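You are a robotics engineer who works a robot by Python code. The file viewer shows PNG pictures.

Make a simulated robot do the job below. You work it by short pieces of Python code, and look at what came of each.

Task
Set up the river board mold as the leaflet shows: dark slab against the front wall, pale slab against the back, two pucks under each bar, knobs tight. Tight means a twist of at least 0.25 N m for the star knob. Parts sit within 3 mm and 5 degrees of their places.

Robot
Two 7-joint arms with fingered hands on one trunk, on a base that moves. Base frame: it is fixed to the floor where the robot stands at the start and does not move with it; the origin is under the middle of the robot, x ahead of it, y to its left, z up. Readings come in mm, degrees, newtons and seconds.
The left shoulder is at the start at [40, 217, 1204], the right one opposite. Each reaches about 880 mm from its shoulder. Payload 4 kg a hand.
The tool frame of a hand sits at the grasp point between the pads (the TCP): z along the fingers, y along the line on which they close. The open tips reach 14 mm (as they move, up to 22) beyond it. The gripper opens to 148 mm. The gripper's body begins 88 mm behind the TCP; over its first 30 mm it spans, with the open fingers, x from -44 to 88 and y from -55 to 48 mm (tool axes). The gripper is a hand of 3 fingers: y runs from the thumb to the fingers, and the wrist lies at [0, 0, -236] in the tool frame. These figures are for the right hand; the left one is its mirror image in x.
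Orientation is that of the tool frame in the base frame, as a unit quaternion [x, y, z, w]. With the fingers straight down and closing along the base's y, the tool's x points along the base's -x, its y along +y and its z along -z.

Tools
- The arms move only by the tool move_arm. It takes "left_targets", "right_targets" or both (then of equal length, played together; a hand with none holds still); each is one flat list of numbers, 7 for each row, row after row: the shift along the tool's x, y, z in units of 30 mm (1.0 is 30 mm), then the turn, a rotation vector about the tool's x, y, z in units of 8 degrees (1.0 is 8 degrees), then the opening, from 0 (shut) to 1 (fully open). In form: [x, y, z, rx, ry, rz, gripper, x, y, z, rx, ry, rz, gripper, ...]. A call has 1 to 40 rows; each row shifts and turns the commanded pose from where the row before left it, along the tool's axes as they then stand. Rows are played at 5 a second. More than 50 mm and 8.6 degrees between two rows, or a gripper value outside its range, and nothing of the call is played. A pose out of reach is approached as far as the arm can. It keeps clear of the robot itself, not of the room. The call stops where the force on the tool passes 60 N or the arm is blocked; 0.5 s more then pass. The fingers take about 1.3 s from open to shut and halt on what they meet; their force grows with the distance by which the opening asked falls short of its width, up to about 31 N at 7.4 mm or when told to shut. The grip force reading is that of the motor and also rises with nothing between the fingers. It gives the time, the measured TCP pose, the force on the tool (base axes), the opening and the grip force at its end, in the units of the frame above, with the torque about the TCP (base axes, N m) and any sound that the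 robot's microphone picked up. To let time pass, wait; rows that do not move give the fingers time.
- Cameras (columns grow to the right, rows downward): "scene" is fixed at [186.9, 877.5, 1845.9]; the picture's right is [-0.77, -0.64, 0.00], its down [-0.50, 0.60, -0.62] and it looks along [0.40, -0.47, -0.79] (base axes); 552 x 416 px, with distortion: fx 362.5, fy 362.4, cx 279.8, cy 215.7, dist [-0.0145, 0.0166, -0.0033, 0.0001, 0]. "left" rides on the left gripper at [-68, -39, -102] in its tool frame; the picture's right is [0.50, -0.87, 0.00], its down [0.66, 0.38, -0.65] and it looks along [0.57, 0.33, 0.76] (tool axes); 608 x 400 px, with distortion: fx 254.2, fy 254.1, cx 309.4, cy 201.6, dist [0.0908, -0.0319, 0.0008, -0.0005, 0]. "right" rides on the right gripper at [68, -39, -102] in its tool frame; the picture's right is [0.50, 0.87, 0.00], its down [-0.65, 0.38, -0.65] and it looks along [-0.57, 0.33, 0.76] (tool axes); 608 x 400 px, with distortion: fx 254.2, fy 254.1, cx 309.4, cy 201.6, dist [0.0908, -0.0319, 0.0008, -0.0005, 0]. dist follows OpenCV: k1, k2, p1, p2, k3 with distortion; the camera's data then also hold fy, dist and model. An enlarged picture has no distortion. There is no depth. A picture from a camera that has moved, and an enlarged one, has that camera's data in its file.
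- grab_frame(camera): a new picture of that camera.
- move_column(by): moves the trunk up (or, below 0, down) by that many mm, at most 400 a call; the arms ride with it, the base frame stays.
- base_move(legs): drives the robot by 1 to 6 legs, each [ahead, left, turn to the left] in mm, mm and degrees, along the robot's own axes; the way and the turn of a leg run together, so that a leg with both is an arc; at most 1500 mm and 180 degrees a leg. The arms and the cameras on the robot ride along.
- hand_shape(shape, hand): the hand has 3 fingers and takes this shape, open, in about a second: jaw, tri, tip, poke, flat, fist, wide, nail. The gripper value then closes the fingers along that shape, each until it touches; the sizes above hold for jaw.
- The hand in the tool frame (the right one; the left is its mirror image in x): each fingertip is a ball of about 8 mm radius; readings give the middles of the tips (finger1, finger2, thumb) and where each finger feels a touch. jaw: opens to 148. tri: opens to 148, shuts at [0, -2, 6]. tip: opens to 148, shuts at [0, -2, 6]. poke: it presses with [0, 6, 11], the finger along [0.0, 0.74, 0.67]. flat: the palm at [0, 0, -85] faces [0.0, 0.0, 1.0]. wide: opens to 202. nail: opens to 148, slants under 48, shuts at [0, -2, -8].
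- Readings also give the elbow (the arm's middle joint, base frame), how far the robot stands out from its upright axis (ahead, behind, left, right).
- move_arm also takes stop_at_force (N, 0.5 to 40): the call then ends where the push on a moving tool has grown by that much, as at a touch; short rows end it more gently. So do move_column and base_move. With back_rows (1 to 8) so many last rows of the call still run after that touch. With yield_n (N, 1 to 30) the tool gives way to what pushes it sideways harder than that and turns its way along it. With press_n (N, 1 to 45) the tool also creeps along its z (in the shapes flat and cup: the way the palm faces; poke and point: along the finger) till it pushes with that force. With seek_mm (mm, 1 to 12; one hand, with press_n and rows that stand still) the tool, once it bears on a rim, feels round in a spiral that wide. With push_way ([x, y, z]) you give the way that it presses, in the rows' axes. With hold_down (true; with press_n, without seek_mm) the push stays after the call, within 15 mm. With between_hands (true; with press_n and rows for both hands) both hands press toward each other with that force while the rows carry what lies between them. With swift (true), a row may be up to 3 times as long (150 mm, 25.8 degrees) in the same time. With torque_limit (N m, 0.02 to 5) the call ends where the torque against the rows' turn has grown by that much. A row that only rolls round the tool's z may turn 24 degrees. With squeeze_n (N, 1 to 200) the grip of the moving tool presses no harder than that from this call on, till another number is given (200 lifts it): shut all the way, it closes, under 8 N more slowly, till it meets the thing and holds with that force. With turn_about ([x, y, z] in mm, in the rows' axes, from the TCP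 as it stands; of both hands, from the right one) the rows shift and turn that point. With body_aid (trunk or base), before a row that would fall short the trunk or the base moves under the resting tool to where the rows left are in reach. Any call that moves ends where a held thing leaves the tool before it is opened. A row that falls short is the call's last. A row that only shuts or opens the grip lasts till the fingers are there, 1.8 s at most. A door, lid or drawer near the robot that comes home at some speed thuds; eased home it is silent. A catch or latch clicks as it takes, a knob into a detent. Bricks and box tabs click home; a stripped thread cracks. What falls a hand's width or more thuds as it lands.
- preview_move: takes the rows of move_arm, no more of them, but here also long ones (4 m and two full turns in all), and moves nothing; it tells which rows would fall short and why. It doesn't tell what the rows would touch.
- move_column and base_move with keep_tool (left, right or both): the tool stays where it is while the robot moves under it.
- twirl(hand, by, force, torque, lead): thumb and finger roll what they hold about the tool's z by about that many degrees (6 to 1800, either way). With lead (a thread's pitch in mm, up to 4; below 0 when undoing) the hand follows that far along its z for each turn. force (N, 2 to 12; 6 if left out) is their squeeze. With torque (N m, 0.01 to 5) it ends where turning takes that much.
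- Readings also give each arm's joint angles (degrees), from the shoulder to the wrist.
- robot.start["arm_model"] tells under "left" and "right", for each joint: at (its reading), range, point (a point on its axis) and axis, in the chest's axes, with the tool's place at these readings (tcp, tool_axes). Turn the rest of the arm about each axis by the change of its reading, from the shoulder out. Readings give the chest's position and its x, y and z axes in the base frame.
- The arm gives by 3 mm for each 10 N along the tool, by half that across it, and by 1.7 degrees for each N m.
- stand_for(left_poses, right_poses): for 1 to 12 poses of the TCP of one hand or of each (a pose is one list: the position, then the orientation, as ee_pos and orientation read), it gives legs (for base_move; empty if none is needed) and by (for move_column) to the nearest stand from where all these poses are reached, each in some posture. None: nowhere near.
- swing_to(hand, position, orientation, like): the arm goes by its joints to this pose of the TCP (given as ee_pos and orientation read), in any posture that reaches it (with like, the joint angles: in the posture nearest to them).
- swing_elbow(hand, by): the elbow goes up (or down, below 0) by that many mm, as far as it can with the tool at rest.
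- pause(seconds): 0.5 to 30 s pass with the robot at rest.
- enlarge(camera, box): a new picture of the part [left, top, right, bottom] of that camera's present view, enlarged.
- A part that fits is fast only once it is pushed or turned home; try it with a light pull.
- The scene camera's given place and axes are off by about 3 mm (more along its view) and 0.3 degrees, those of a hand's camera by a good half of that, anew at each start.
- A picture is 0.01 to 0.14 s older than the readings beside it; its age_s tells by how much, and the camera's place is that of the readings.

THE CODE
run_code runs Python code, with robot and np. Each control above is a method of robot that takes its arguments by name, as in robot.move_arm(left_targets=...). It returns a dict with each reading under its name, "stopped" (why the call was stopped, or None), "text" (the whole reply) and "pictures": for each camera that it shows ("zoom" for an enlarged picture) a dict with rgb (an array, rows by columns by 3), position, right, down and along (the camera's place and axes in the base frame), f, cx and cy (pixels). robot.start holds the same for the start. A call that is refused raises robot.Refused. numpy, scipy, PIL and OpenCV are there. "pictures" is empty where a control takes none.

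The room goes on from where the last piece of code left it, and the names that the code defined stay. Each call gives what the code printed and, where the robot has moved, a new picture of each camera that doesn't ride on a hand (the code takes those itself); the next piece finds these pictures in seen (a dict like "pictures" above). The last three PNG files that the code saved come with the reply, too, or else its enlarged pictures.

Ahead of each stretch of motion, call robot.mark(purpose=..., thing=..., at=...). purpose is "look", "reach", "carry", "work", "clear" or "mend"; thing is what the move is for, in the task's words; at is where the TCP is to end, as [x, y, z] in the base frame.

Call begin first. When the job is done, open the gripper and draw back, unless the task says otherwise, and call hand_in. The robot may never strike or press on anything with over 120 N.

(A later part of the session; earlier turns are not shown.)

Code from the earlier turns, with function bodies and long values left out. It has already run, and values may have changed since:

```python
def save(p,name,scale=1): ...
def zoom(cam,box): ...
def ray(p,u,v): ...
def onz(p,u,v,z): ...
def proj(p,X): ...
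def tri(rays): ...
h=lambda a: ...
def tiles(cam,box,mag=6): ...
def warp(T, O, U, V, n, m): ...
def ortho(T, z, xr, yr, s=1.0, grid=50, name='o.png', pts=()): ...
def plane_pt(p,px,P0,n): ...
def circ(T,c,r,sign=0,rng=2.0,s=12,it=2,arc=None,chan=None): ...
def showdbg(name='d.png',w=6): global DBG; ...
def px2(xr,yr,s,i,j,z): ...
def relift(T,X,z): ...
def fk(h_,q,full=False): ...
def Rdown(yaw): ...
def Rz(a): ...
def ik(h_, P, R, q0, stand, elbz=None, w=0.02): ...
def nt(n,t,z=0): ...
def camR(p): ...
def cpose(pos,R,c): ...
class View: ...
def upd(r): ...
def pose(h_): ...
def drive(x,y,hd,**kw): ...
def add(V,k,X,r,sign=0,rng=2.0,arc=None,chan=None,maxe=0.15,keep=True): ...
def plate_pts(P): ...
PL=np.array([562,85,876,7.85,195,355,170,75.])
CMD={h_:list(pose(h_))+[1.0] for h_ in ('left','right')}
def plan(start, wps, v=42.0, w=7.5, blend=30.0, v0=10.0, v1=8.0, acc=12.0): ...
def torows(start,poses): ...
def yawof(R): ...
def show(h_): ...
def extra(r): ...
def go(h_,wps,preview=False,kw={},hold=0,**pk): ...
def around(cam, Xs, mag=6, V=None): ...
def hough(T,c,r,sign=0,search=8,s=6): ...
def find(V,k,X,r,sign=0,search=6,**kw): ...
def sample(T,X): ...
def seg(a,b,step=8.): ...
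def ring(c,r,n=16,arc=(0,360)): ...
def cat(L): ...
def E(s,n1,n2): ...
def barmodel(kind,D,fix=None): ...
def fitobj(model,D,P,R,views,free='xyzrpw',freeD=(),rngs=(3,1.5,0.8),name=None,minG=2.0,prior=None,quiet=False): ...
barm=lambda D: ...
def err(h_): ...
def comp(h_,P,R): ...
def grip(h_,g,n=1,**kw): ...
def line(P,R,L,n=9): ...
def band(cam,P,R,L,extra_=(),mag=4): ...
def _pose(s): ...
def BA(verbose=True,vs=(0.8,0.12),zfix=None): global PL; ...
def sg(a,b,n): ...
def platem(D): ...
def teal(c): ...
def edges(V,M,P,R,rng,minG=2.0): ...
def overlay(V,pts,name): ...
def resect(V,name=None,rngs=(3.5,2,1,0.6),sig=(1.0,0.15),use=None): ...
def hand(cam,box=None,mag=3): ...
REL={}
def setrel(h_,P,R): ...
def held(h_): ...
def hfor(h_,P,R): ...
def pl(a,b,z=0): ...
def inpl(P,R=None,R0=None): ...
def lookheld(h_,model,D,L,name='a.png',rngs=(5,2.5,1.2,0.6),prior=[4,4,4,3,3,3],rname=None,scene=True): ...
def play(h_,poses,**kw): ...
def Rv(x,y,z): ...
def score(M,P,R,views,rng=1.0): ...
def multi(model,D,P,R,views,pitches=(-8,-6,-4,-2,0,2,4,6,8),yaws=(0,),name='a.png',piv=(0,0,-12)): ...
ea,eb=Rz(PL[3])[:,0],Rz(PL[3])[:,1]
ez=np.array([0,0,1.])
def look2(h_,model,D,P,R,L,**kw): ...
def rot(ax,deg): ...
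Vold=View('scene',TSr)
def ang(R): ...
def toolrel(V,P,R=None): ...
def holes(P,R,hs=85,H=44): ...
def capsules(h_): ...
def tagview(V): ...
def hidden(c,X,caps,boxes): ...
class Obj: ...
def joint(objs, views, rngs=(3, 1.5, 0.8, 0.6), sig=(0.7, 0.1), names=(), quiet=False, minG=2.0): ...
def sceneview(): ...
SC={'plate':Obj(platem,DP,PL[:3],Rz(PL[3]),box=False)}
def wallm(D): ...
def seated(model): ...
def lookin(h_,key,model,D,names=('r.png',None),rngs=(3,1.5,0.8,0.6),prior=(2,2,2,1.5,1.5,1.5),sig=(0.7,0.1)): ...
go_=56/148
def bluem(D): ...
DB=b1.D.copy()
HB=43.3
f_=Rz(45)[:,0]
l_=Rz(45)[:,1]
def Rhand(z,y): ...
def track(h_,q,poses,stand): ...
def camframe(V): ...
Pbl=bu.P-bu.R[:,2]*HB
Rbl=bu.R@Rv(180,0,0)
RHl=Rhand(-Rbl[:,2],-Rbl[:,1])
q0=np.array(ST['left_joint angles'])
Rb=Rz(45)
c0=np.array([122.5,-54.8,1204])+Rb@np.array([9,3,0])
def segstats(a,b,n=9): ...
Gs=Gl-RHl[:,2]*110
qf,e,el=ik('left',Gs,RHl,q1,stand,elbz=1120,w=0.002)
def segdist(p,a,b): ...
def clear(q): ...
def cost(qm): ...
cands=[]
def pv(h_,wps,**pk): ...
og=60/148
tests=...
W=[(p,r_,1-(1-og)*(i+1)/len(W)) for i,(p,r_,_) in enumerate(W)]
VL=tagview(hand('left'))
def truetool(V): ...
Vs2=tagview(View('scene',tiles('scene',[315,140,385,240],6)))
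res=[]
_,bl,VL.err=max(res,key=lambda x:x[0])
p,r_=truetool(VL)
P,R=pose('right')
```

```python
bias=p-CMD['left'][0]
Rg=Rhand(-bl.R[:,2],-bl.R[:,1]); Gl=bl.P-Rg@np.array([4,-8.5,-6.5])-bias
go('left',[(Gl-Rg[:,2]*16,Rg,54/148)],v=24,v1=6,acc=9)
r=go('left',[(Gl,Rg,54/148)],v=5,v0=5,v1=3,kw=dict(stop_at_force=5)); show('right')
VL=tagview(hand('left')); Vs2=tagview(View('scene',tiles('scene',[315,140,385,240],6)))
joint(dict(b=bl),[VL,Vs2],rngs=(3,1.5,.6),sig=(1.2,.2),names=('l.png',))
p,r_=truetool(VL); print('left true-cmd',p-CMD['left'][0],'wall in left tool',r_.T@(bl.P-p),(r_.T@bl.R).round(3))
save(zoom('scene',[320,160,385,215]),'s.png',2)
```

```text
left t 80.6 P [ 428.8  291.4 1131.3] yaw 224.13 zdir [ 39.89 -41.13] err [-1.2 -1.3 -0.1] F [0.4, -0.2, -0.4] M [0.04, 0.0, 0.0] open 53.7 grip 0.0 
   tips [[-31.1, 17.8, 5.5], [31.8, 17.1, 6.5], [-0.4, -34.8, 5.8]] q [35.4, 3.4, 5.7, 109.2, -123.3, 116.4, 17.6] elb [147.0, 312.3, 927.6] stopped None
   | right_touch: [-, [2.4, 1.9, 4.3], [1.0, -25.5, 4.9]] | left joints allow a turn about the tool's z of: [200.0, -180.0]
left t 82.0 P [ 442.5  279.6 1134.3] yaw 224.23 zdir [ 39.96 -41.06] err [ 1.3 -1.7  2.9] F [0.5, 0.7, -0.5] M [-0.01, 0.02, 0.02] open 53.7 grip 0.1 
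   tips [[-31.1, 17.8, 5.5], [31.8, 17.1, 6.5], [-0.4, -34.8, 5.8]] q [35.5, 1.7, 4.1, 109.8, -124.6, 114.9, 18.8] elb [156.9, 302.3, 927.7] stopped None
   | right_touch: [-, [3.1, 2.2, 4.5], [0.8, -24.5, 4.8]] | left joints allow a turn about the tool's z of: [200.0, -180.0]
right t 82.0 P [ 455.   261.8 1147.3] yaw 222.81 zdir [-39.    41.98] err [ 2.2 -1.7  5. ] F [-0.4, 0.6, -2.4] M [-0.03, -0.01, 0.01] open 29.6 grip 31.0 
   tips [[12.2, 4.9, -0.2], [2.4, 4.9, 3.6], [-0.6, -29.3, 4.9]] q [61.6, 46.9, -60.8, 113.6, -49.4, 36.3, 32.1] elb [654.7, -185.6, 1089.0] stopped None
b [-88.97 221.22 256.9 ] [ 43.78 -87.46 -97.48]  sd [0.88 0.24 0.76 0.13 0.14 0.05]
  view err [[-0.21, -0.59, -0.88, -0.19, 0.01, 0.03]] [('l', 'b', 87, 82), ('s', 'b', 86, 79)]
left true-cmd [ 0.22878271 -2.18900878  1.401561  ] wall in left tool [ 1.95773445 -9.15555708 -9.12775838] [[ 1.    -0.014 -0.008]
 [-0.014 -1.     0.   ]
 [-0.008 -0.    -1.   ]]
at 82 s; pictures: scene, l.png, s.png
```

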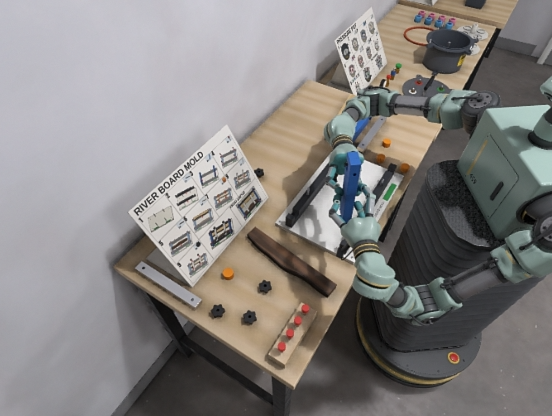

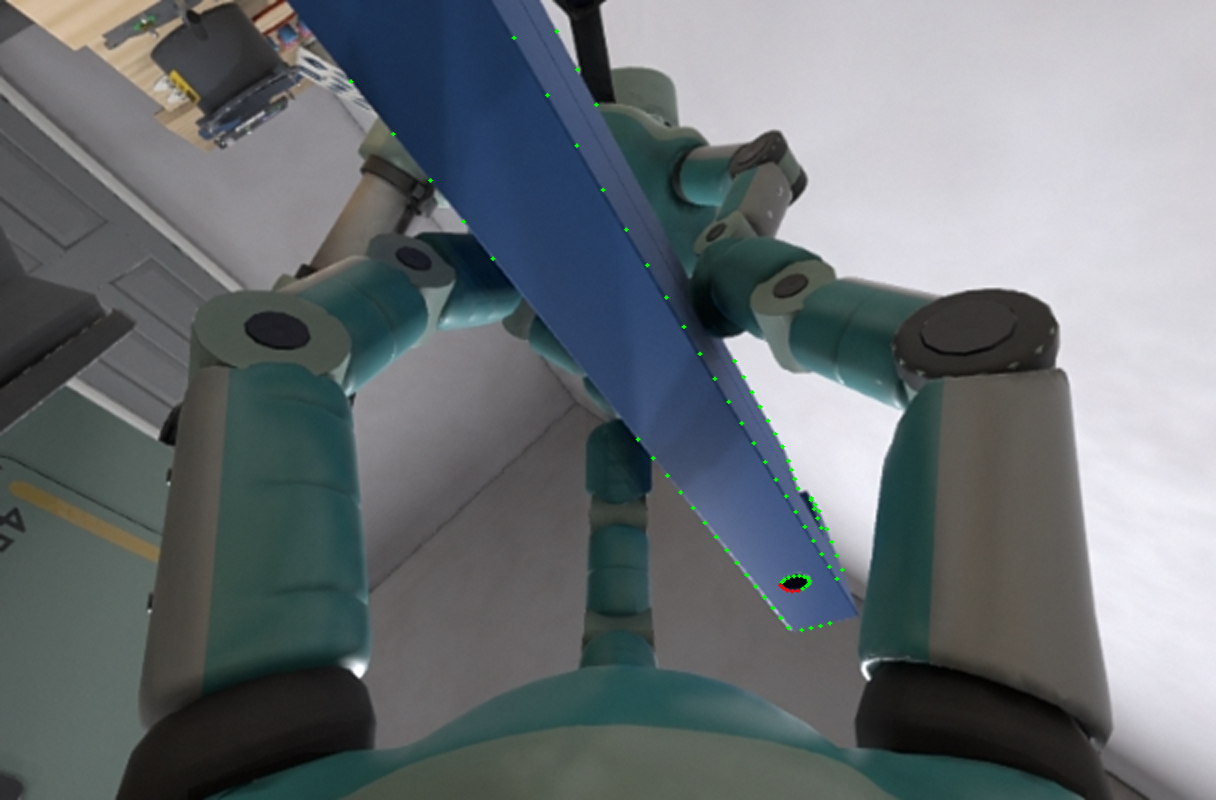

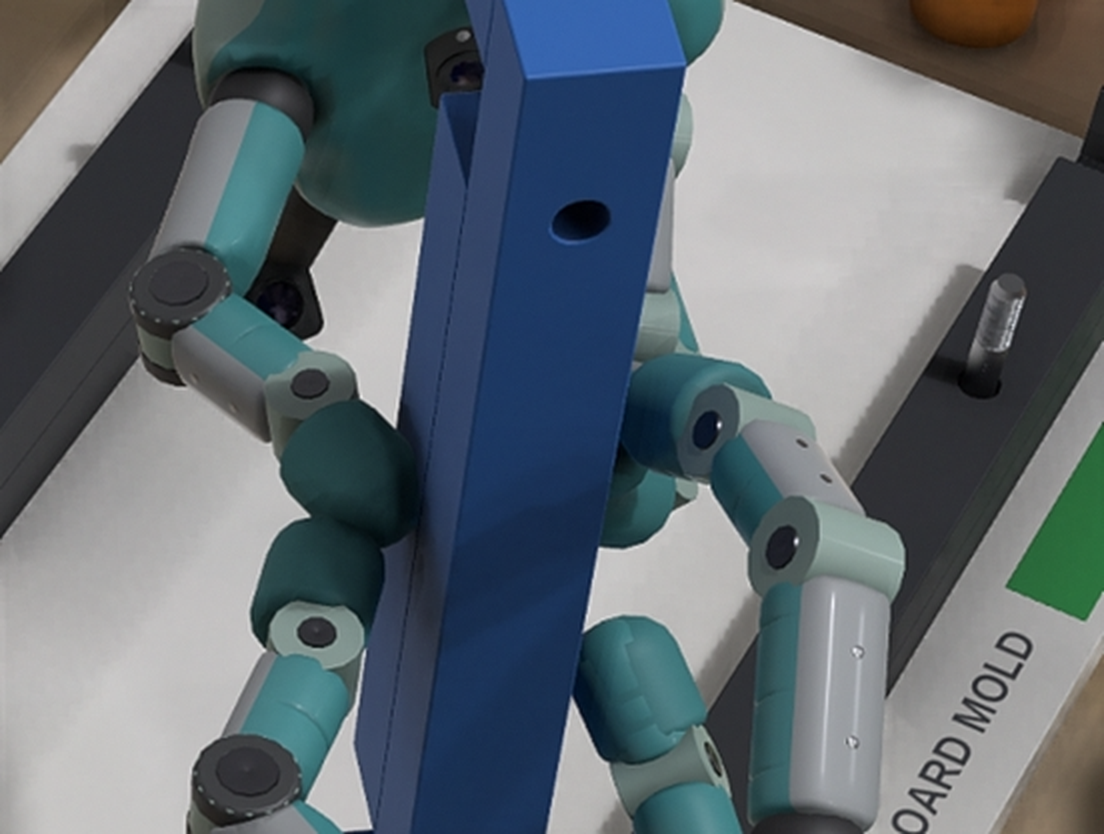

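```python
bias=p-CMD['left'][0]; Er=r_@CMD['left'][1].T
Rg=Rhand(-bl.R[:,2],-bl.R[:,1]); Gl=bl.P-Rg@np.array([4.5,-8.8,-7.0])-bias; Rg=Er.T@Rg
play('left',[[Gl,Rg,54/148]])
r=grip('left',0,n=2); show('right')
```

```text
left t 82.9 P [ 439.5  280.8 1130.1] yaw 224.3 zdir [ 40.02 -41.  ] err [-0.4 -2.2  1. ] F [-1.1, -0.8, 0.4] M [-0.01, 0.0, 0.01] open 53.7 grip 0.1 
   tips [[-31.1, 17.8, 5.5], [31.8, 17.1, 6.5], [-0.4, -34.8, 5.8]] q [34.9, 1.8, 4.6, 109.6, -124.2, 115.0, 19.2] elb [153.7, 299.2, 925.2] stopped None
   | right_touch: [-, [3.5, 2.3, 5.4], [1.2, -24.7, 4.6]] | left joints allow a turn about the tool's z of: [200.0, -180.0]
left t 84.7 P [ 439.8  280.4 1129.9] yaw 224.3 zdir [ 40.02 -41.  ] err [-0.1 -2.6  0.8] F [-1.0, -0.5, 0.5] M [0.01, 0.0, 0.03] open 30.3 grip 21.5 
   tips [[-5.2, 8.0, 1.8], [7.1, 8.7, 1.2], [-0.2, -26.4, 5.0]] q [34.9, 1.7, 4.5, 109.6, -124.3, 115.0, 19.3] elb [152.9, 301.0, 921.6] stopped None
   | left_mean force: [0.03, 0.28, -0.06] | left_touch: [[-4.0, 4.9, 2.4], [5.5, 5.8, 1.7], [-0.2, -21.9, 3.9]] | right_mean force: [0.17, -0.09, -2.33] | right_touch: [-, [2.8, 2.1, 4.7], [1.3, -24.6, 5.0]] | left joints allow a turn about the tool's z of: [200.0, -180.0]
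right t 84.7 P [ 454.9  262.2 1147.3] yaw 222.79 zdir [-38.97  42.  ] err [ 2.1 -1.3  5. ] F [0.0, 1.3, -2.2] M [-0.01, -0.01, -0.05] open 29.7 grip 31.4 
   tips [[10.7, 5.3, -0.2], [1.6, 5.7, 2.8], [-0.6, -29.3, 4.9]] q [61.6, 46.9, -60.9, 113.6, -49.4, 36.1, 32.2] elb [654.7, -185.6, 1089.0] stopped None
at 85 s; pictures: scene
```

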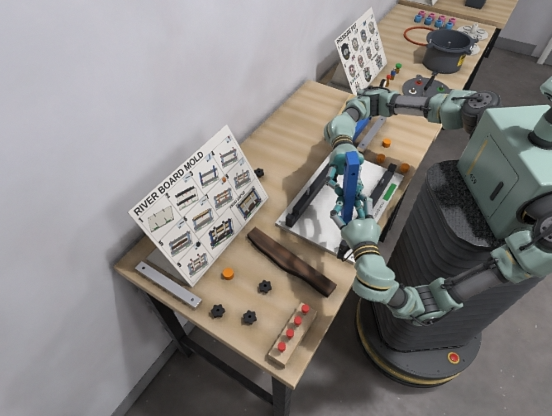

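```python
robot.mark(purpose='clear',thing='blue end wall',at=(CMD['right'][0]-CMD['right'][1][:,2]*90).tolist())
r=grip('right',go_,n=1); show('left')
VL=tagview(hand('left')); Vs2=tagview(View('scene',tiles('scene',[315,140,385,240],6)))
joint(dict(b=bl),[VL,Vs2],rngs=(4,2,1,.6),sig=(1.2,.2),names=('l.png',))
p,r_=truetool(VL); print('left true-cmd',p-CMD['left'][0],'wall in left tool',r_.T@(bl.P-p),(r_.T@bl.R).round(3))
setrel('left',bl.P,bl.R)
def both(pl_,pr_,preview=False,**kw):
    n=max(len(pl_),len(pr_)); pl_=pl_+[pl_[-1]]*(n-len(pl_)); pr_=pr_+[pr_[-1]]*(n-len(pr_))
    a=dict(left_targets=torows(CMD['left'],pl_),right_targets=torows(CMD['right'],pr_))
    if preview: print(n,robot.preview_move(**a)['text']); return
    r=upd(robot.move_arm(**a,**kw))
    if r['stopped']:
        for h_,L in(('left',pl_),('right',pr_)): CMD[h_]=list(pose(h_))+[L[-1][2]]
    else: CMD['left']=list(pl_[-1]); CMD['right']=list(pr_[-1])
    show('left'); show('right'); extra(r); return r
# second blue wall, from the scene camera
a_=find(Vold,'x',[711,-175,903.5],4.5,1,search=12,keep=False); b_=find(Vold,'x',[737,-370,903.5],4.5,1,search=12,keep=False); DBG=[]
d=a_-b_; b2=Obj(bluem,DB,(a_+b_)/2,Rz(np.degrees(np.arctan2(d[1],d[0]))),'xyw'); joint(dict(b2=b2),[Vold]); print(b2.P,ang(b2.R))
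RBL=Rz(PL[3]); Pt,Rt=hfor('left',pl(0.5,177.7,HB+49),RBL); print(Pt,yawof(Rt))
R2_=Rdown(ang(b2.R)+90); G2=b2.P+R2_[:,1]*8.5; G2[2]=895.5
Pr,Rr=CMD['right'][:2]
pr_=plan(CMD['right'],[(Pr-Rr[:,2]*90,Rr,go_),(G2+[0,0,150],R2_,go_),(G2+[0,0,55],R2_,go_)],v=40,w=7,v0=8,blend=40)
pl_=[list(CMD['left'])]*4+plan(CMD['left'],[(Pt+[-20,10,110],Rt,0),(Pt,Rt,0)],v=28,w=6,v0=4,acc=6,v1=3,blend=45)
both(pl_,pr_,preview=True)
```

```text
right t 87.3 P [ 455.7  262.4 1144.9] yaw 222.82 zdir [-38.99  41.98] err [ 2.9 -1.1  2.6] F [0.0, 0.0, 0.6] M [0.02, -0.01, 0.01] open 57.0 grip 0.1 
   tips [[30.4, 17.9, 5.5], [-30.3, 18.3, 5.3], [-0.1, -36.1, 5.2]] q [61.5, 46.7, -60.9, 113.4, -49.4, 36.2, 31.9] elb [651.7, -181.6, 1090.2] stopped None
   | left_mean force: [-0.15, -0.09, 0.08] | left_touch: [[-5.5, 2.0, 4.0], [6.7, 2.6, 3.7], [0.3, -23.6, 5.9]] | right_mean force: [0.3, 0.03, -0.46] | right_touch: [-, -, [4.2, -33.4, 9.5]] | right joints allow a turn about the tool's z of: [240.0, -210.0]
left t 87.3 P [ 439.1  280.4 1130.3] yaw 224.3 zdir [ 40.02 -41.  ] err [-0.8 -2.6  1.2] F [0.2, 1.0, -0.6] M [-0.01, 0.02, 0.01] open 28.6 grip 30.6 
   tips [[-5.8, 7.3, 2.7], [6.7, 7.4, 1.7], [0.0, -28.6, 4.7]] q [34.9, 1.8, 4.6, 109.5, -124.3, 115.1, 19.2] elb [151.7, 301.9, 922.7] stopped None
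b [-88.15 222.85 254.52] [ 20.45 -85.59 -78.18]  sd [0.97 0.19 0.95 0.19 0.27 0.07]
  view err [[1.32, -1.14, 0.58, -0.12, -0.27, 0.26]] [('l', 'b', 48, 38), ('s', 'b', 40, 23)]
left true-cmd [-0.69519568 -2.2517193  -1.32945446] wall in left tool [  4.94629483 -11.11026006  -7.24167849] [[ 0.999 -0.03   0.022]
 [-0.028 -0.997 -0.07 ]
 [ 0.024  0.069 -0.997]]
rel [ 3.58 -9.1  -6.09]
scene x [ 711.33 -174.17  903.5 ] r 4.46 e 0.074 
scene x [ 738.47 -367.16  903.5 ] r 4.45 e 0.082 
b2 [ 113.58 -375.23   25.88] [90.02  0.    0.  ]  sd [0.09 0.04 0.02]
  view err [] [('s', 'b2', 175, 166)]
[ 724.9499565  -270.52938395  903.5       ] 97.98963991683935
[533.88057035 252.41160825 963.10068039] 276.43932977481836
30 every row is in reach
left fingertips at the last pose, as now bent (base frame): [[528.0, 242.0, 960.0], [541.0, 244.0, 962.0], [530.0, 278.0, 961.0]]
right fingertips at the last pose, as now bent (base frame): [[703.0, -307.0, 947.0], [695.0, -245.0, 949.0], [752.0, -269.0, 948.0]]
at 87 s; pictures: scene, l.png
```

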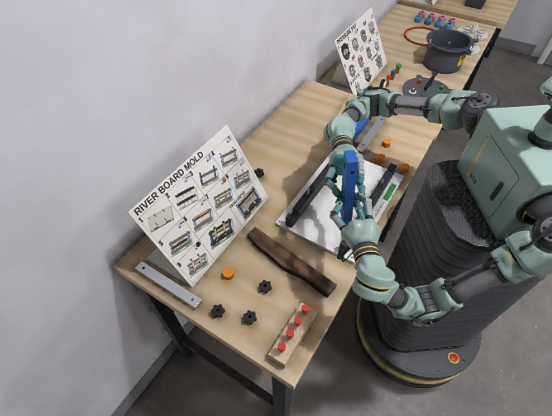

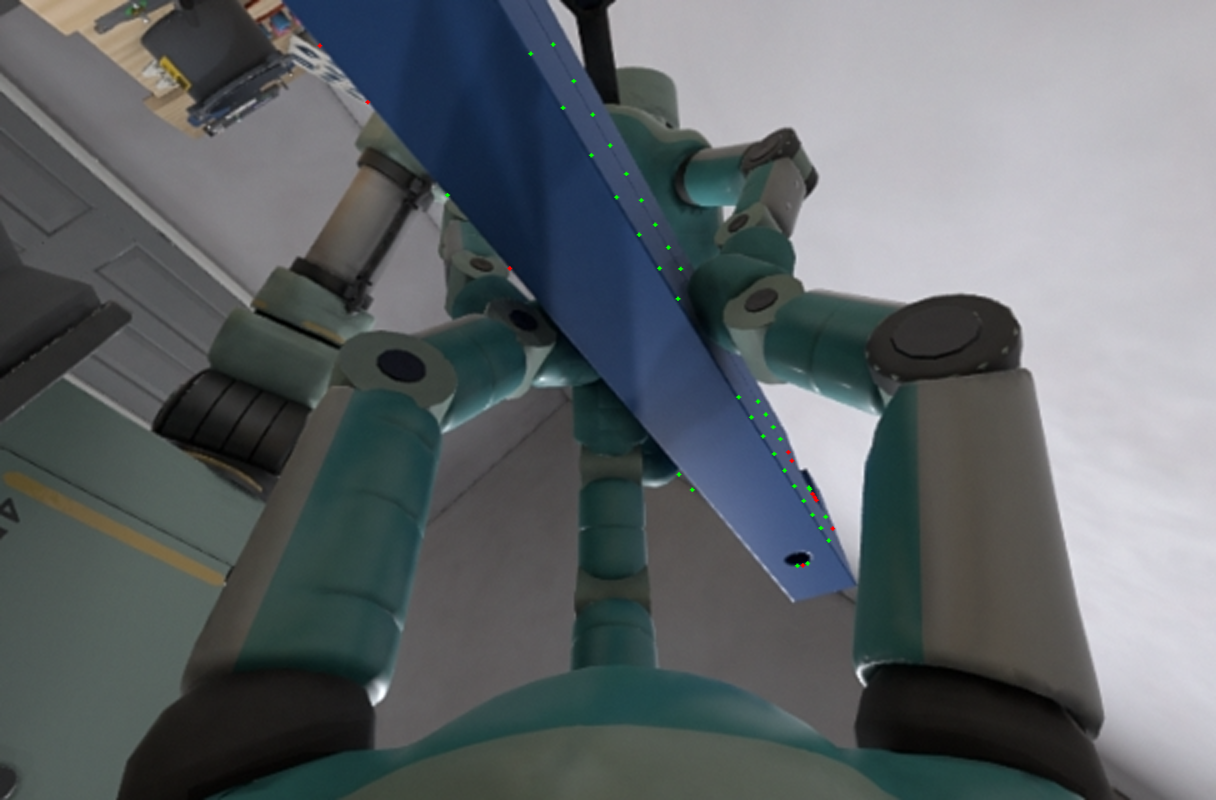

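```python
REL['left']=(np.array([4.0,-9.5,-6.5]),np.diag([1.,-1,-1]))
Pt,Rt=hfor('left',pl(0.5,177.7,HB+58),RBL)
pl_=[list(CMD['left'])]*4+plan(CMD['left'],[(Pt+[-20,10,100],Rt,0),(Pt,Rt,0)],v=28,w=6,v0=4,acc=6,v1=3,blend=45)
robot.mark(purpose='carry',thing='blue end wall',at=hfor('left',pl(0,177.5,HB),RBL)[0].tolist())
r=both(pl_,pr_)
VL=tagview(hand('left')); Vs=sceneview(); P,R=held('left')
def multij(key,model,D,P,R,views,pitches=(-6,-3,0,3,6),yaws=(0,),names=(),sig=(1.0,.15),others=None):
    res=[]; S={k:v for k,v in SC.items() if k!=key} if others is None else others
    for a in pitches:
        for y in yaws:
            R2=R@Rv(0,a,y); piv=np.array([0,0,-12.]); o=Obj(model,D,P+R@piv-R2@piv,R2,'xyzrpw',prior=[4,4,4,3,3,3])
            for V in views: V.err=np.zeros(6)
            joint({key:o},views,rngs=(5,2.5,1.2),sig=(.5,.05),quiet=True); res.append((score(model(D),o.P,o.R,views),o))
    print([round(x[0]) for x in res]); o=max(res,key=lambda x:x[0])[1]; o.prior=np.array([3,3,3,2,2,2.])
    joint(dict(S,**{key:o}),views,rngs=(2.5,1.2,.6),sig=sig,names=names); return o
bl=multij('blueL',bluem,DB,P,R,[VL,Vs],names=('l.png','s.png')); holes(bl.P,bl.R,97.5,HB); print(truetool(VL)[0]-CMD['left'][0])
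```

```text
left t 94.2 P [532.7 246.6 971. ] yaw 277.57 zdir [-0.09 -0.35] err [-0.9 -4.8 -1.4] F [-0.4, 0.2, -0.6] M [-0.05, 0.04, -0.05] open 29.6 grip 21.6 
   tips [[-5.2, 6.1, 2.6], [8.1, 6.2, 3.3], [0.0, -28.6, 4.7]] q [82.8, -0.1, -77.8, 77.0, -143.2, 124.3, 84.8] elb [273.9, 363.5, 1166.2] stopped None
right t 94.2 P [ 716.1 -272.   952.4] yaw 187.54 zdir [0.08 0.09] err [-0.4 -0.3  1.9] F [0.9, 0.4, -0.2] M [0.0, 0.05, 0.06] open 56.8 grip 0.0 
   tips [[30.4, 17.9, 5.5], [-30.3, 18.3, 5.3], [-0.1, -36.1, 5.2]] q [60.7, 105.0, -71.5, 111.7, -114.8, 93.0, 17.2] elb [519.4, -473.4, 1247.7] stopped None
   | left_touch: [[-4.5, 1.8, 4.0], [6.8, 1.8, 3.4], [-0.1, -24.4, 5.9]] | left joints allow a turn about the tool's z of: [270.0, -100.0] | right joints allow a turn about the tool's z of: [160.0, -190.0]
[66, 69, 85, 198, 215]
blueL [  4.65 176.73 101.86] [2.17 5.23 0.26]  sd [0.11 0.11 0.15 0.09 0.09 0.05]
  view err [[0.18, 3.23, -2.11, -0.26, 0.06, 0.13]] [('l', 'plate', 29, 27), ('l', 'back', 33, 32), ('l', 'front', 47, 39), ('l', 'blueL', 55, 49), ('s', 'plate', 53, 46), ('s', 'back', 27, 24), ('s', 'front', 85, 75), ('s', 'blueL', 110, 107)]
  bottom hole [ 97.72 180.46  49.85] top [101.67 180.41  92.97]
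  bottom hole [-96.33 173.09  67.63] top [-92.38 173.05 110.75]
[ 1.57148967 -2.84233471  1.44831803]
at 94 s; pictures: scene, l.png, s.png
```

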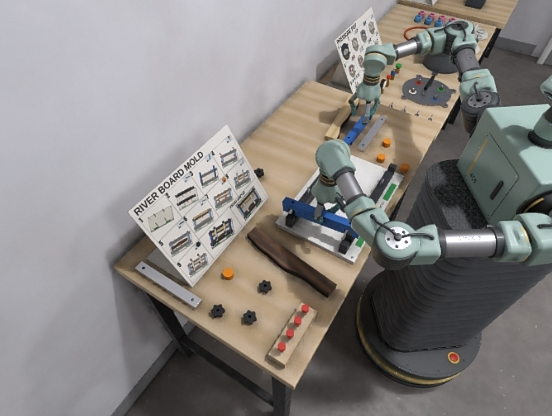

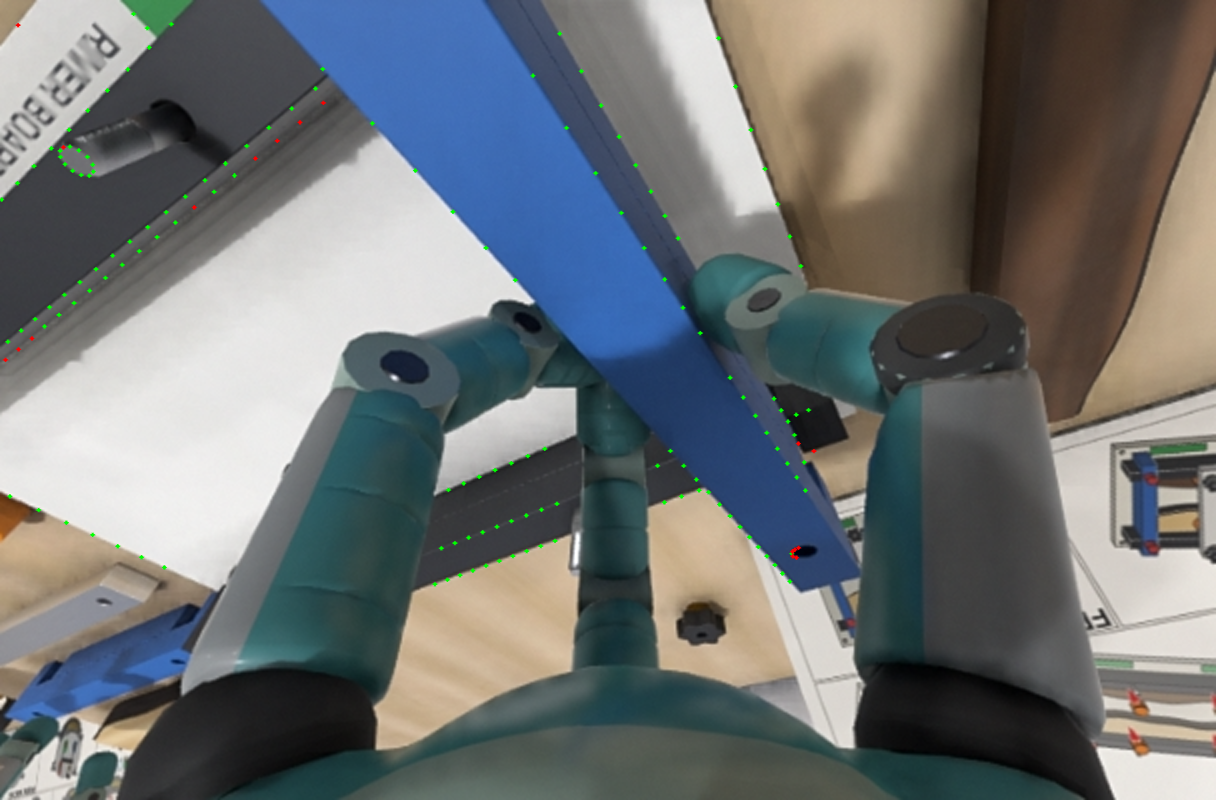

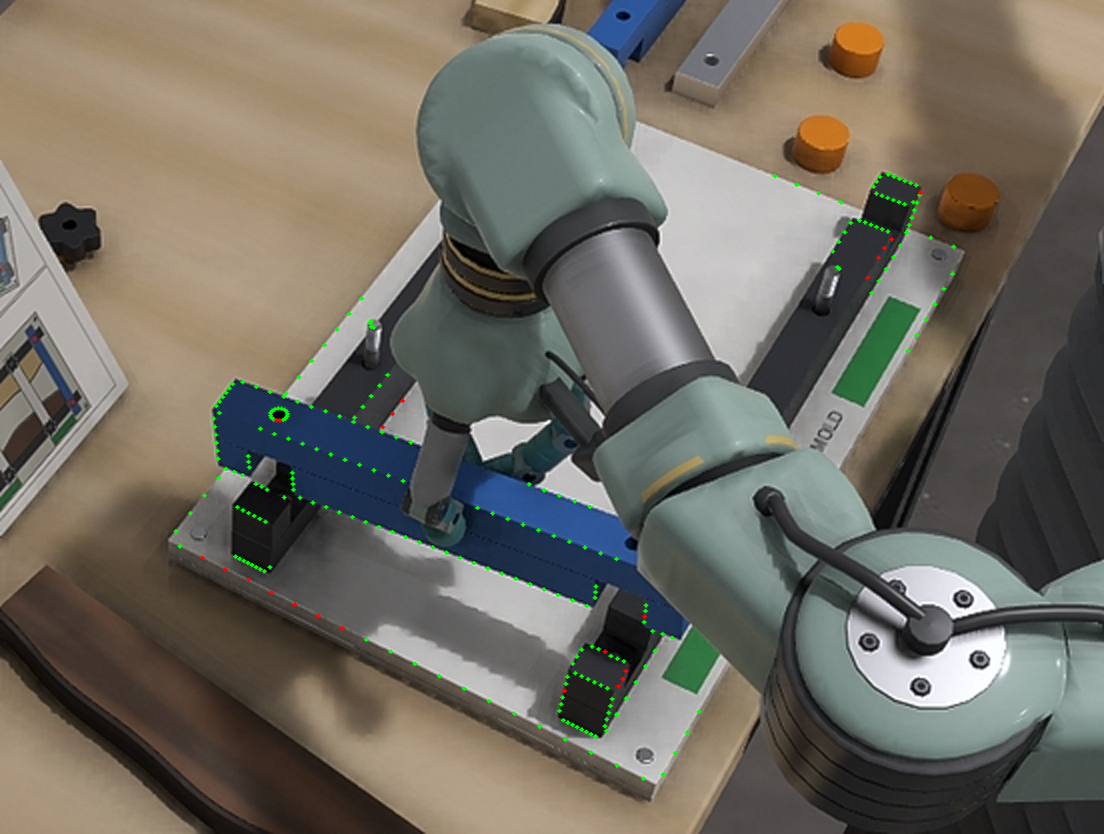

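```python
setrel('left',bl.P,bl.R)
def bluepose(a_back,b,z_back,pitch,R0=None,sgn=1):
    R=(RBL if R0 is None else R0)@Rv(0,pitch*sgn,0); return pl(a_back,b,z_back)-R@np.array([97.5*sgn,0,-HB]),R
Pa,Rt=hfor('left',*bluepose(98.9,177.8,46.5,1.3)); Pb_,_=hfor('left',*bluepose(98.9,177.8,25,1.3))
go('left',[(Pa,Rt,0)],v=6,w=2,v0=4,v1=4,acc=3)
r=go('left',[(Pb_,Rt,0)],v=5,v0=4,v1=2,acc=1.5,hold=1,kw=dict(stop_at_force=4))
for k in('front','back'): SC[k].free='xyw'; SC[k].prior=np.array([.5,.5,1,1,1,.2])
bl,VL,Vs=lookin('left','blueL',bluem,DB,names=('l.png','s.png'),sig=(2,.2),rngs=(4,2,1,.6)); holes(bl.P,bl.R,97.5,HB)
def ends():
    for k in('front','back'): print(k,'notches',inpl(SC[k].P+SC[k].R[:,0]*177.5),inpl(SC[k].P-SC[k].R[:,0]*177.5))
ends()
```

```text
rel [ 8.15 -8.53 -7.06]
left t 95.3 P [530.2 249.5 961.4] yaw 275.74 zdir [3.64 0.53] err [-1.2 -3.  -0.6] F [-0.8, -0.7, -0.5] M [-0.03, 0.03, -0.02] open 29.4 grip 21.3 
   tips [[-5.2, 6.1, 2.6], [8.1, 6.2, 3.3], [0.0, -28.6, 4.7]] q [81.9, 2.5, -78.7, 82.8, -142.5, 119.1, 88.7] elb [265.8, 375.6, 1157.6] stopped None
   | left_touch: [[-4.1, 1.9, 4.2], [6.9, 2.4, 3.9], [0.2, -23.3, 5.2]] | left joints allow a turn about the tool's z of: [270.0, -90.0]
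left t 96.9 P [532.6 249.9 941. ] yaw 275.74 zdir [3.65 0.41] err [ 1.2 -2.6  0.5] F [-0.9, -1.0, 0.0] M [-0.04, 0.0, 0.01] open 29.1 grip 21.8 
   tips [[-5.1, 6.9, 3.9], [8.1, 6.2, 3.3], [0.0, -28.6, 4.7]] q [79.7, 2.6, -79.5, 82.3, -143.5, 117.1, 89.1] elb [264.5, 372.8, 1143.0] stopped None
   | left_touch: [[-5.6, 1.9, 4.4], [8.1, 1.5, 4.4], [0.3, -24.1, 5.9]] | left joints allow a turn about the tool's z of: [270.0, -90.0]
back [97.9  0.3 43.4] [89.65  0.    0.  ]  sd [0.09 0.18 0.06]
front [-97.58   0.2   43.4 ] [89.98  0.    0.  ]  sd [0.07 0.05 0.02]
blueL [  2.82 178.55  71.48] [0.48 1.1  0.81]  sd [0.09 0.12 0.15 0.09 0.09 0.06]
  view err [[1.32, 4.19, -0.97, -0.01, 0.24, 0.05]] [('l', 'plate', 11, 7), ('l', 'back', 11, 11), ('l', 'front', 29, 21), ('l', 'blueL', 71, 71), ('s', 'plate', 74, 64), ('s', 'back', 48, 48), ('s', 'front', 88, 78), ('s', 'blueL', 114, 109)]
  true-cmd [0. 0. 0.]
  bottom hole [ 99.46 179.98  26.32] top [100.3  179.37  69.61]
  bottom hole [-95.49 178.35  30.06] top [-94.66 177.74  73.35]
front notches [-97.51 177.7   43.4 ] [ -97.65 -177.3    43.4 ]
back notches [ 98.98 177.8   43.4 ] [  96.83 -177.2    43.4 ]
at 97 s; pictures: scene, l.png, s.png
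```

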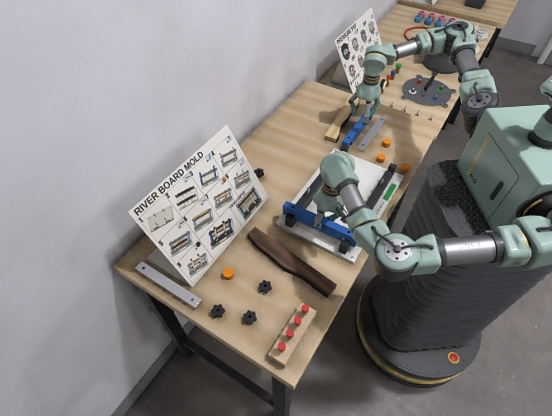

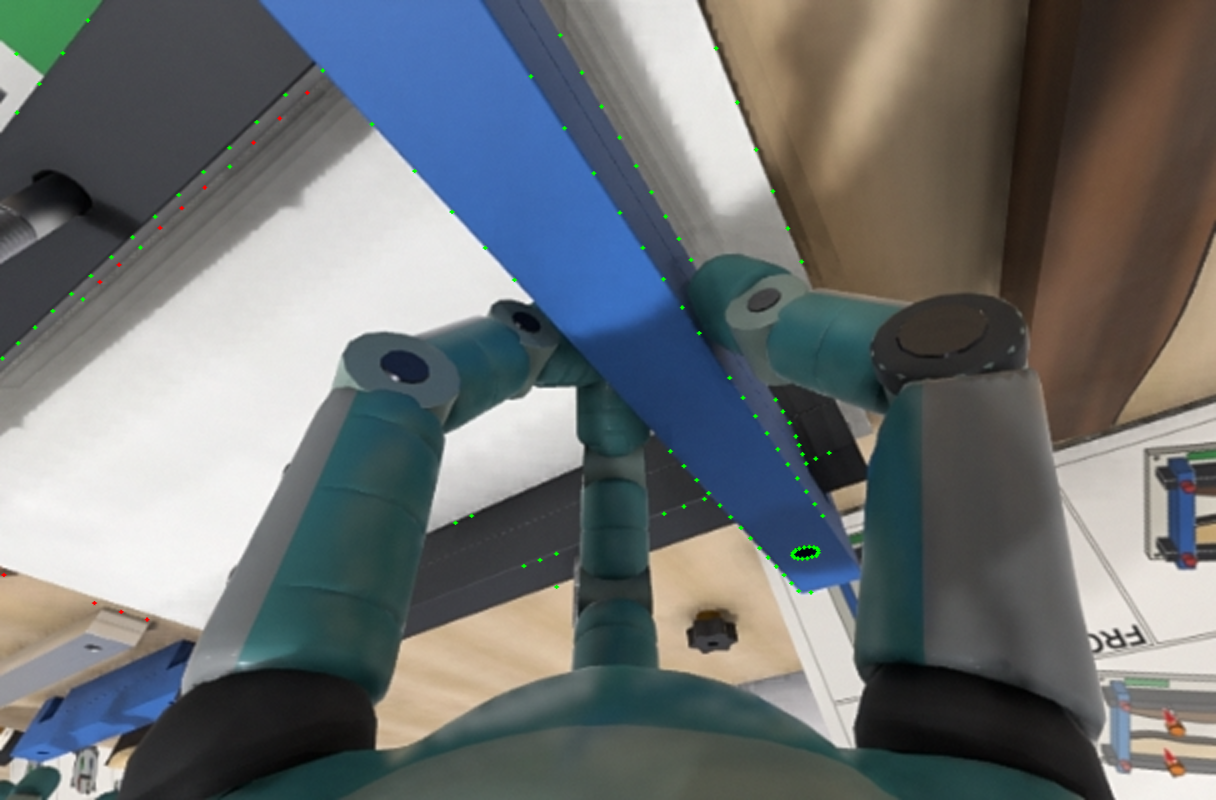

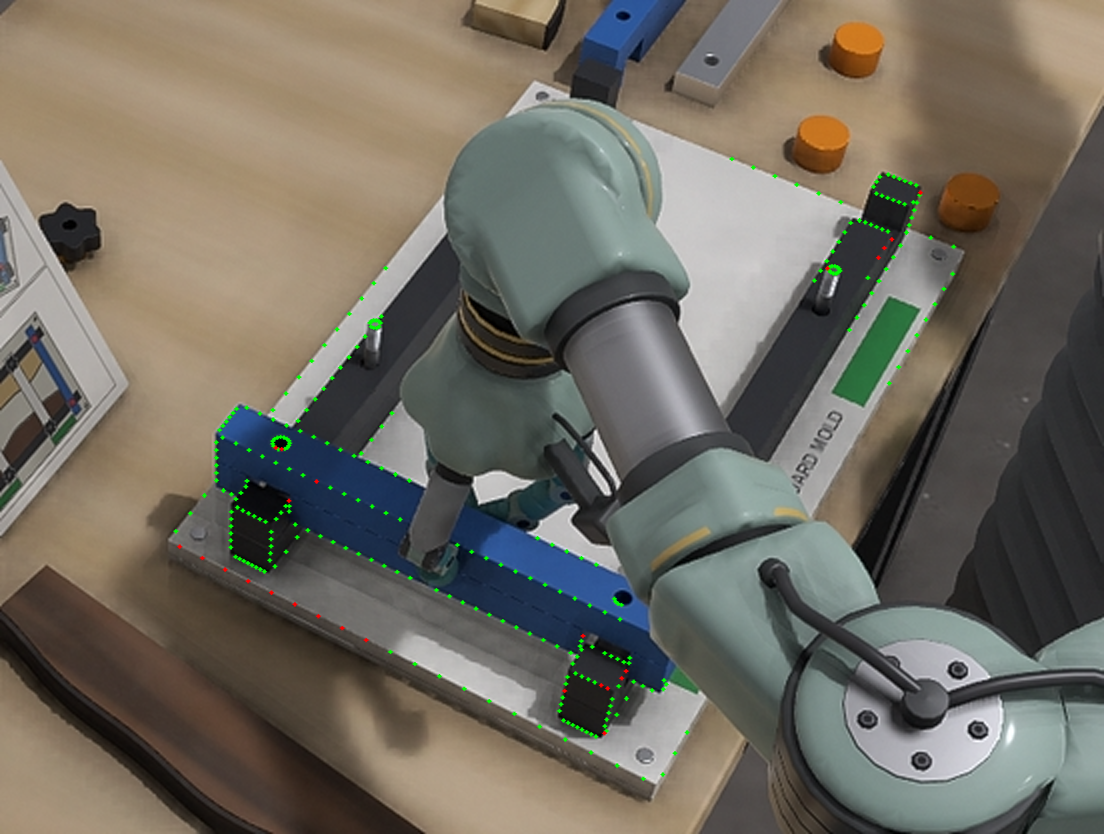

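```python
for k in('front','back'): SC[k].free=''
setrel('left',bl.P,bl.R)
Pa,Rt=hfor('left',*bluepose(98.8,177.75,25.5,1.5)); Pb_,_=hfor('left',*bluepose(98.8,177.75,18.0,1.5))
poses=[[Pa,Rt,0]]*2+plan([Pa,Rt,0],[(Pb_,Rt,0)],v=2.5,v0=2,v1=2)
r=play('left',poses+[poses[-1]],stop_at_force=5)
bl,VL,Vs=lookin('left','blueL',bluem,DB,names=('l.png','s.png'),sig=(2,.2),rngs=(4,2,1,.6)); holes(bl.P,bl.R,97.5,HB)
```

```text
rel [ 8.6  -9.3  -8.02]
left t 98.5 P [530.  249.9 933. ] yaw 275.25 zdir [ 3.58 -0.52] err [-1.1 -1.7 -0.1] F [0.4, -0.4, -0.2] M [0.0, 0.0, -0.01] open 29.1 grip 21.7 
   tips [[-5.1, 6.9, 3.9], [8.1, 6.2, 3.3], [0.0, -28.6, 4.7]] q [78.8, 2.7, -79.4, 81.7, -143.1, 116.3, 88.3] elb [263.3, 374.3, 1140.8] stopped None
   | left_touch: [[-5.1, 2.6, 4.3], [8.1, 2.2, 3.7], [-0.5, -23.6, 5.9]] | left joints allow a turn about the tool's z of: [270.0, -90.0]
blueL [  3.34 177.09  62.62] [-0.02  1.58 -0.1 ]  sd [0.12 0.12 0.18 0.1  0.11 0.07]
  view err [[0.73, 2.5, -0.67, 0.23, -0.09, 0.15]] [('l', 'plate', 9, 8), ('l', 'back', 12, 11), ('l', 'front', 26, 17), ('l', 'blueL', 63, 46), ('s', 'plate', 75, 65), ('s', 'back', 54, 52), ('s', 'front', 90, 80), ('s', 'blueL', 103, 97)]
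  true-cmd [0. 0. 0.]
  bottom hole [ 99.6  176.99  16.64] top [100.8  177.06  59.92]
  bottom hole [-95.32 177.06  22.02] top [-94.13 177.13  65.31]
at 99 s; pictures: scene, l.png, s.png
```

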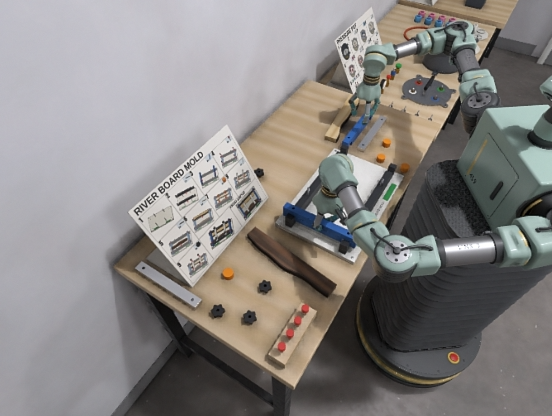

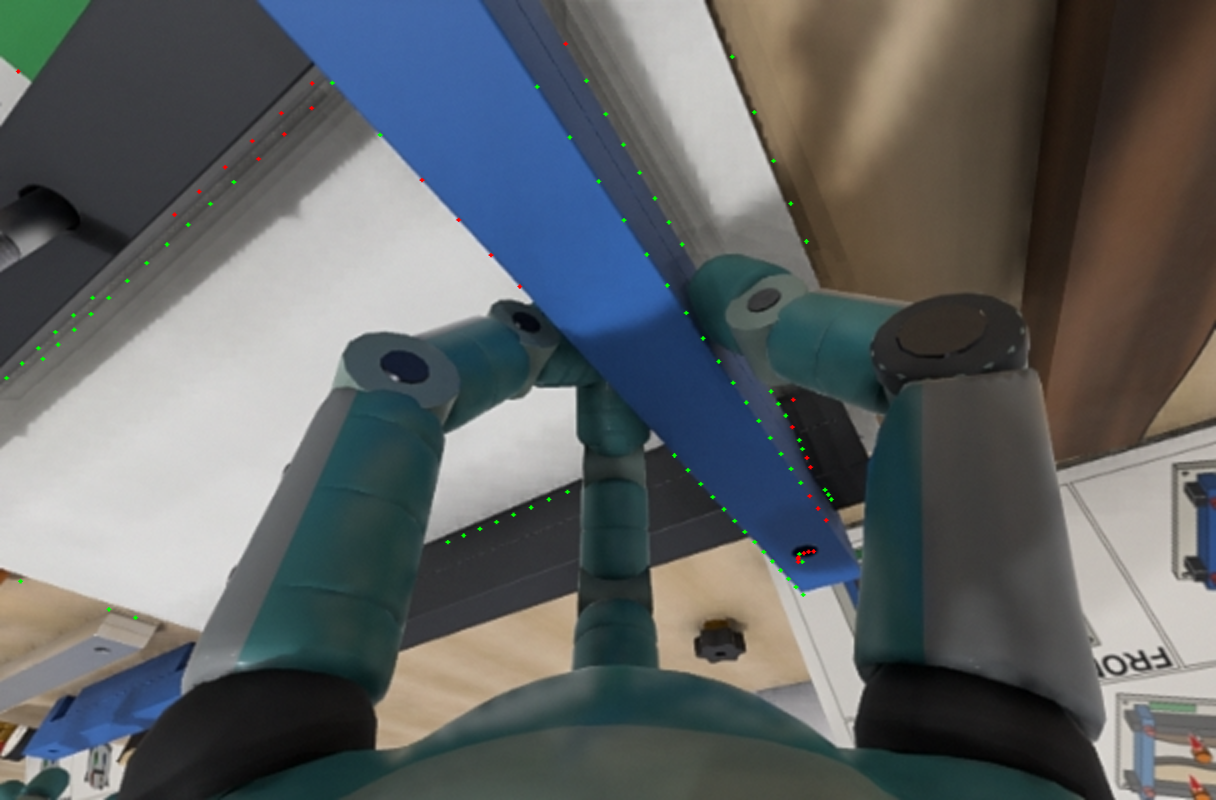

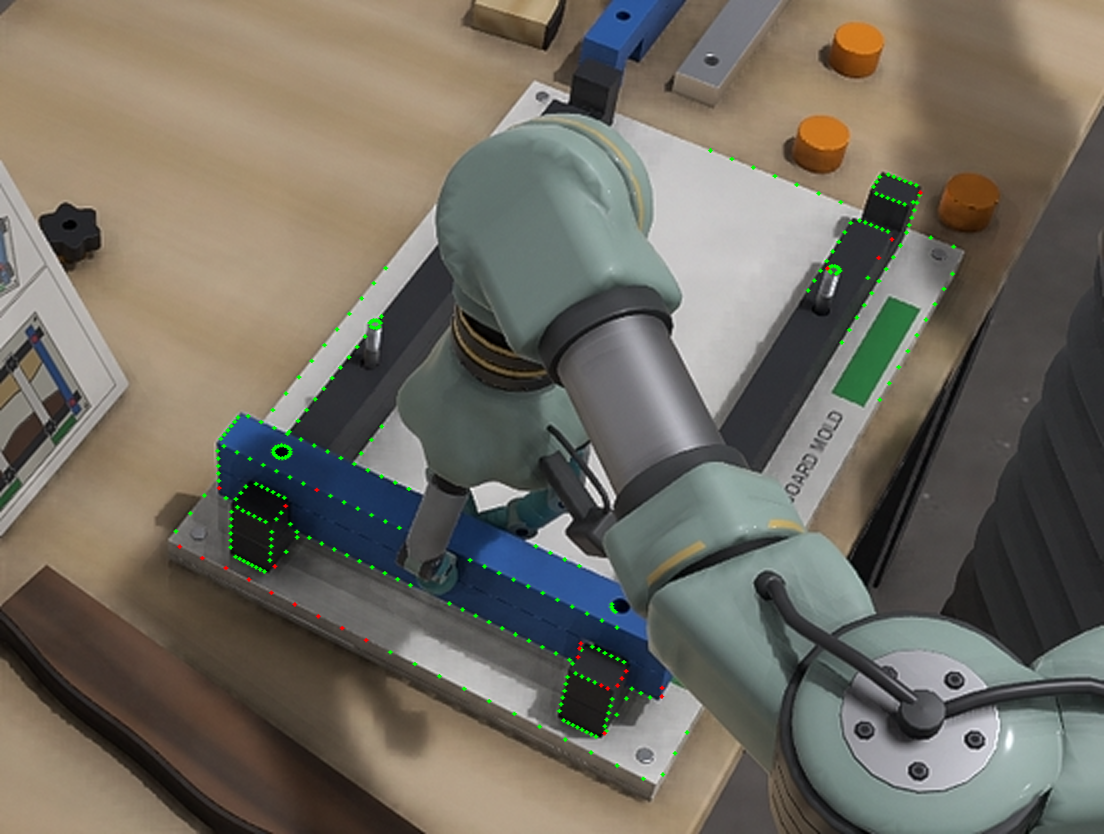

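```python
setrel('left',bl.P+np.array([0,0,0.6])+0.5*eb-0.2*ea,bl.R)
Pa,Ra=hfor('left',*bluepose(97.1,177.7,17.6,1.55)); Pb_,Rt=hfor('left',*bluepose(97.2,177.7,16.5,0.5)); Pc_,Rt2=hfor('left',*bluepose(97.5,177.7,-2.5,0.0))
poses=[[Pa,Ra,0]]*2+plan([Pa,Ra,0],[(Pb_,Rt,0)],v=1.5,w=.4,v0=2,v1=2)+plan([Pb_,Rt,0],[(Pc_,Rt2,0)],v=4,v0=2,v1=2,acc=1)
r=play('left',poses,stop_at_force=6)
bl,VL,Vs=lookin('left','blueL',bluem,DB,names=('l.png','s.png'),sig=(2,.2),rngs=(4,2,1,.6)); holes(bl.P,bl.R,97.5,HB)
```

```text
rel [ 9.23 -9.18 -7.35]
left t 100.8 P [528.8 249.2 928.8] yaw 274.9 zdir [ 4.49 -0.49] err [ 0.6 -2.1 -0. ] F [3.7, -2.0, -0.4] M [-0.02, 0.07, -0.02] open 30.1 grip 31.1 
   tips [[-4.4, 5.8, 1.2], [8.1, 6.2, 3.3], [0.0, -28.6, 4.7]] q [78.0, 3.7, -79.4, 83.8, -143.8, 115.4, 89.5] elb [256.9, 376.4, 1135.6] stopped stopped in row 9 (left hand): the force on the tool changed by as much as was asked; the commanded pose now lies on the row's line, as far along as the tool got
   | left_touch: [[-4.5, 2.4, 4.7], [8.2, 0.1, 6.3], [-0.6, -23.9, 4.3]] | left joints allow a turn about the tool's z of: [280.0, -90.0] | stopped in row 9 (left hand): the force on the tool changed by as much as was asked; the commanded pose now lies on the row's line, as far along as the tool got
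blueL [  1.13 180.13  61.26] [-0.41  4.43 -0.2 ]  sd [0.12 0.14 0.19 0.12 0.11 0.07]
  view err [[2.38, 1.56, 1.11, 0.28, -0.16, -0.42]] [('l', 'plate', 8, 7), ('l', 'back', 6, 4), ('l', 'front', 19, 9), ('l', 'blueL', 55, 26), ('s', 'plate', 79, 68), ('s', 'back', 27, 20), ('s', 'front', 62, 42), ('s', 'blueL', 106, 100)]
  true-cmd [0. 0. 0.]
  bottom hole [ 94.99 179.3   10.56] top [ 98.34 179.43  53.73]
  bottom hole [-99.42 180.7   25.63] top [-96.07 180.82  68.8 ]
at 101 s; pictures: scene, l.png, s.png
```

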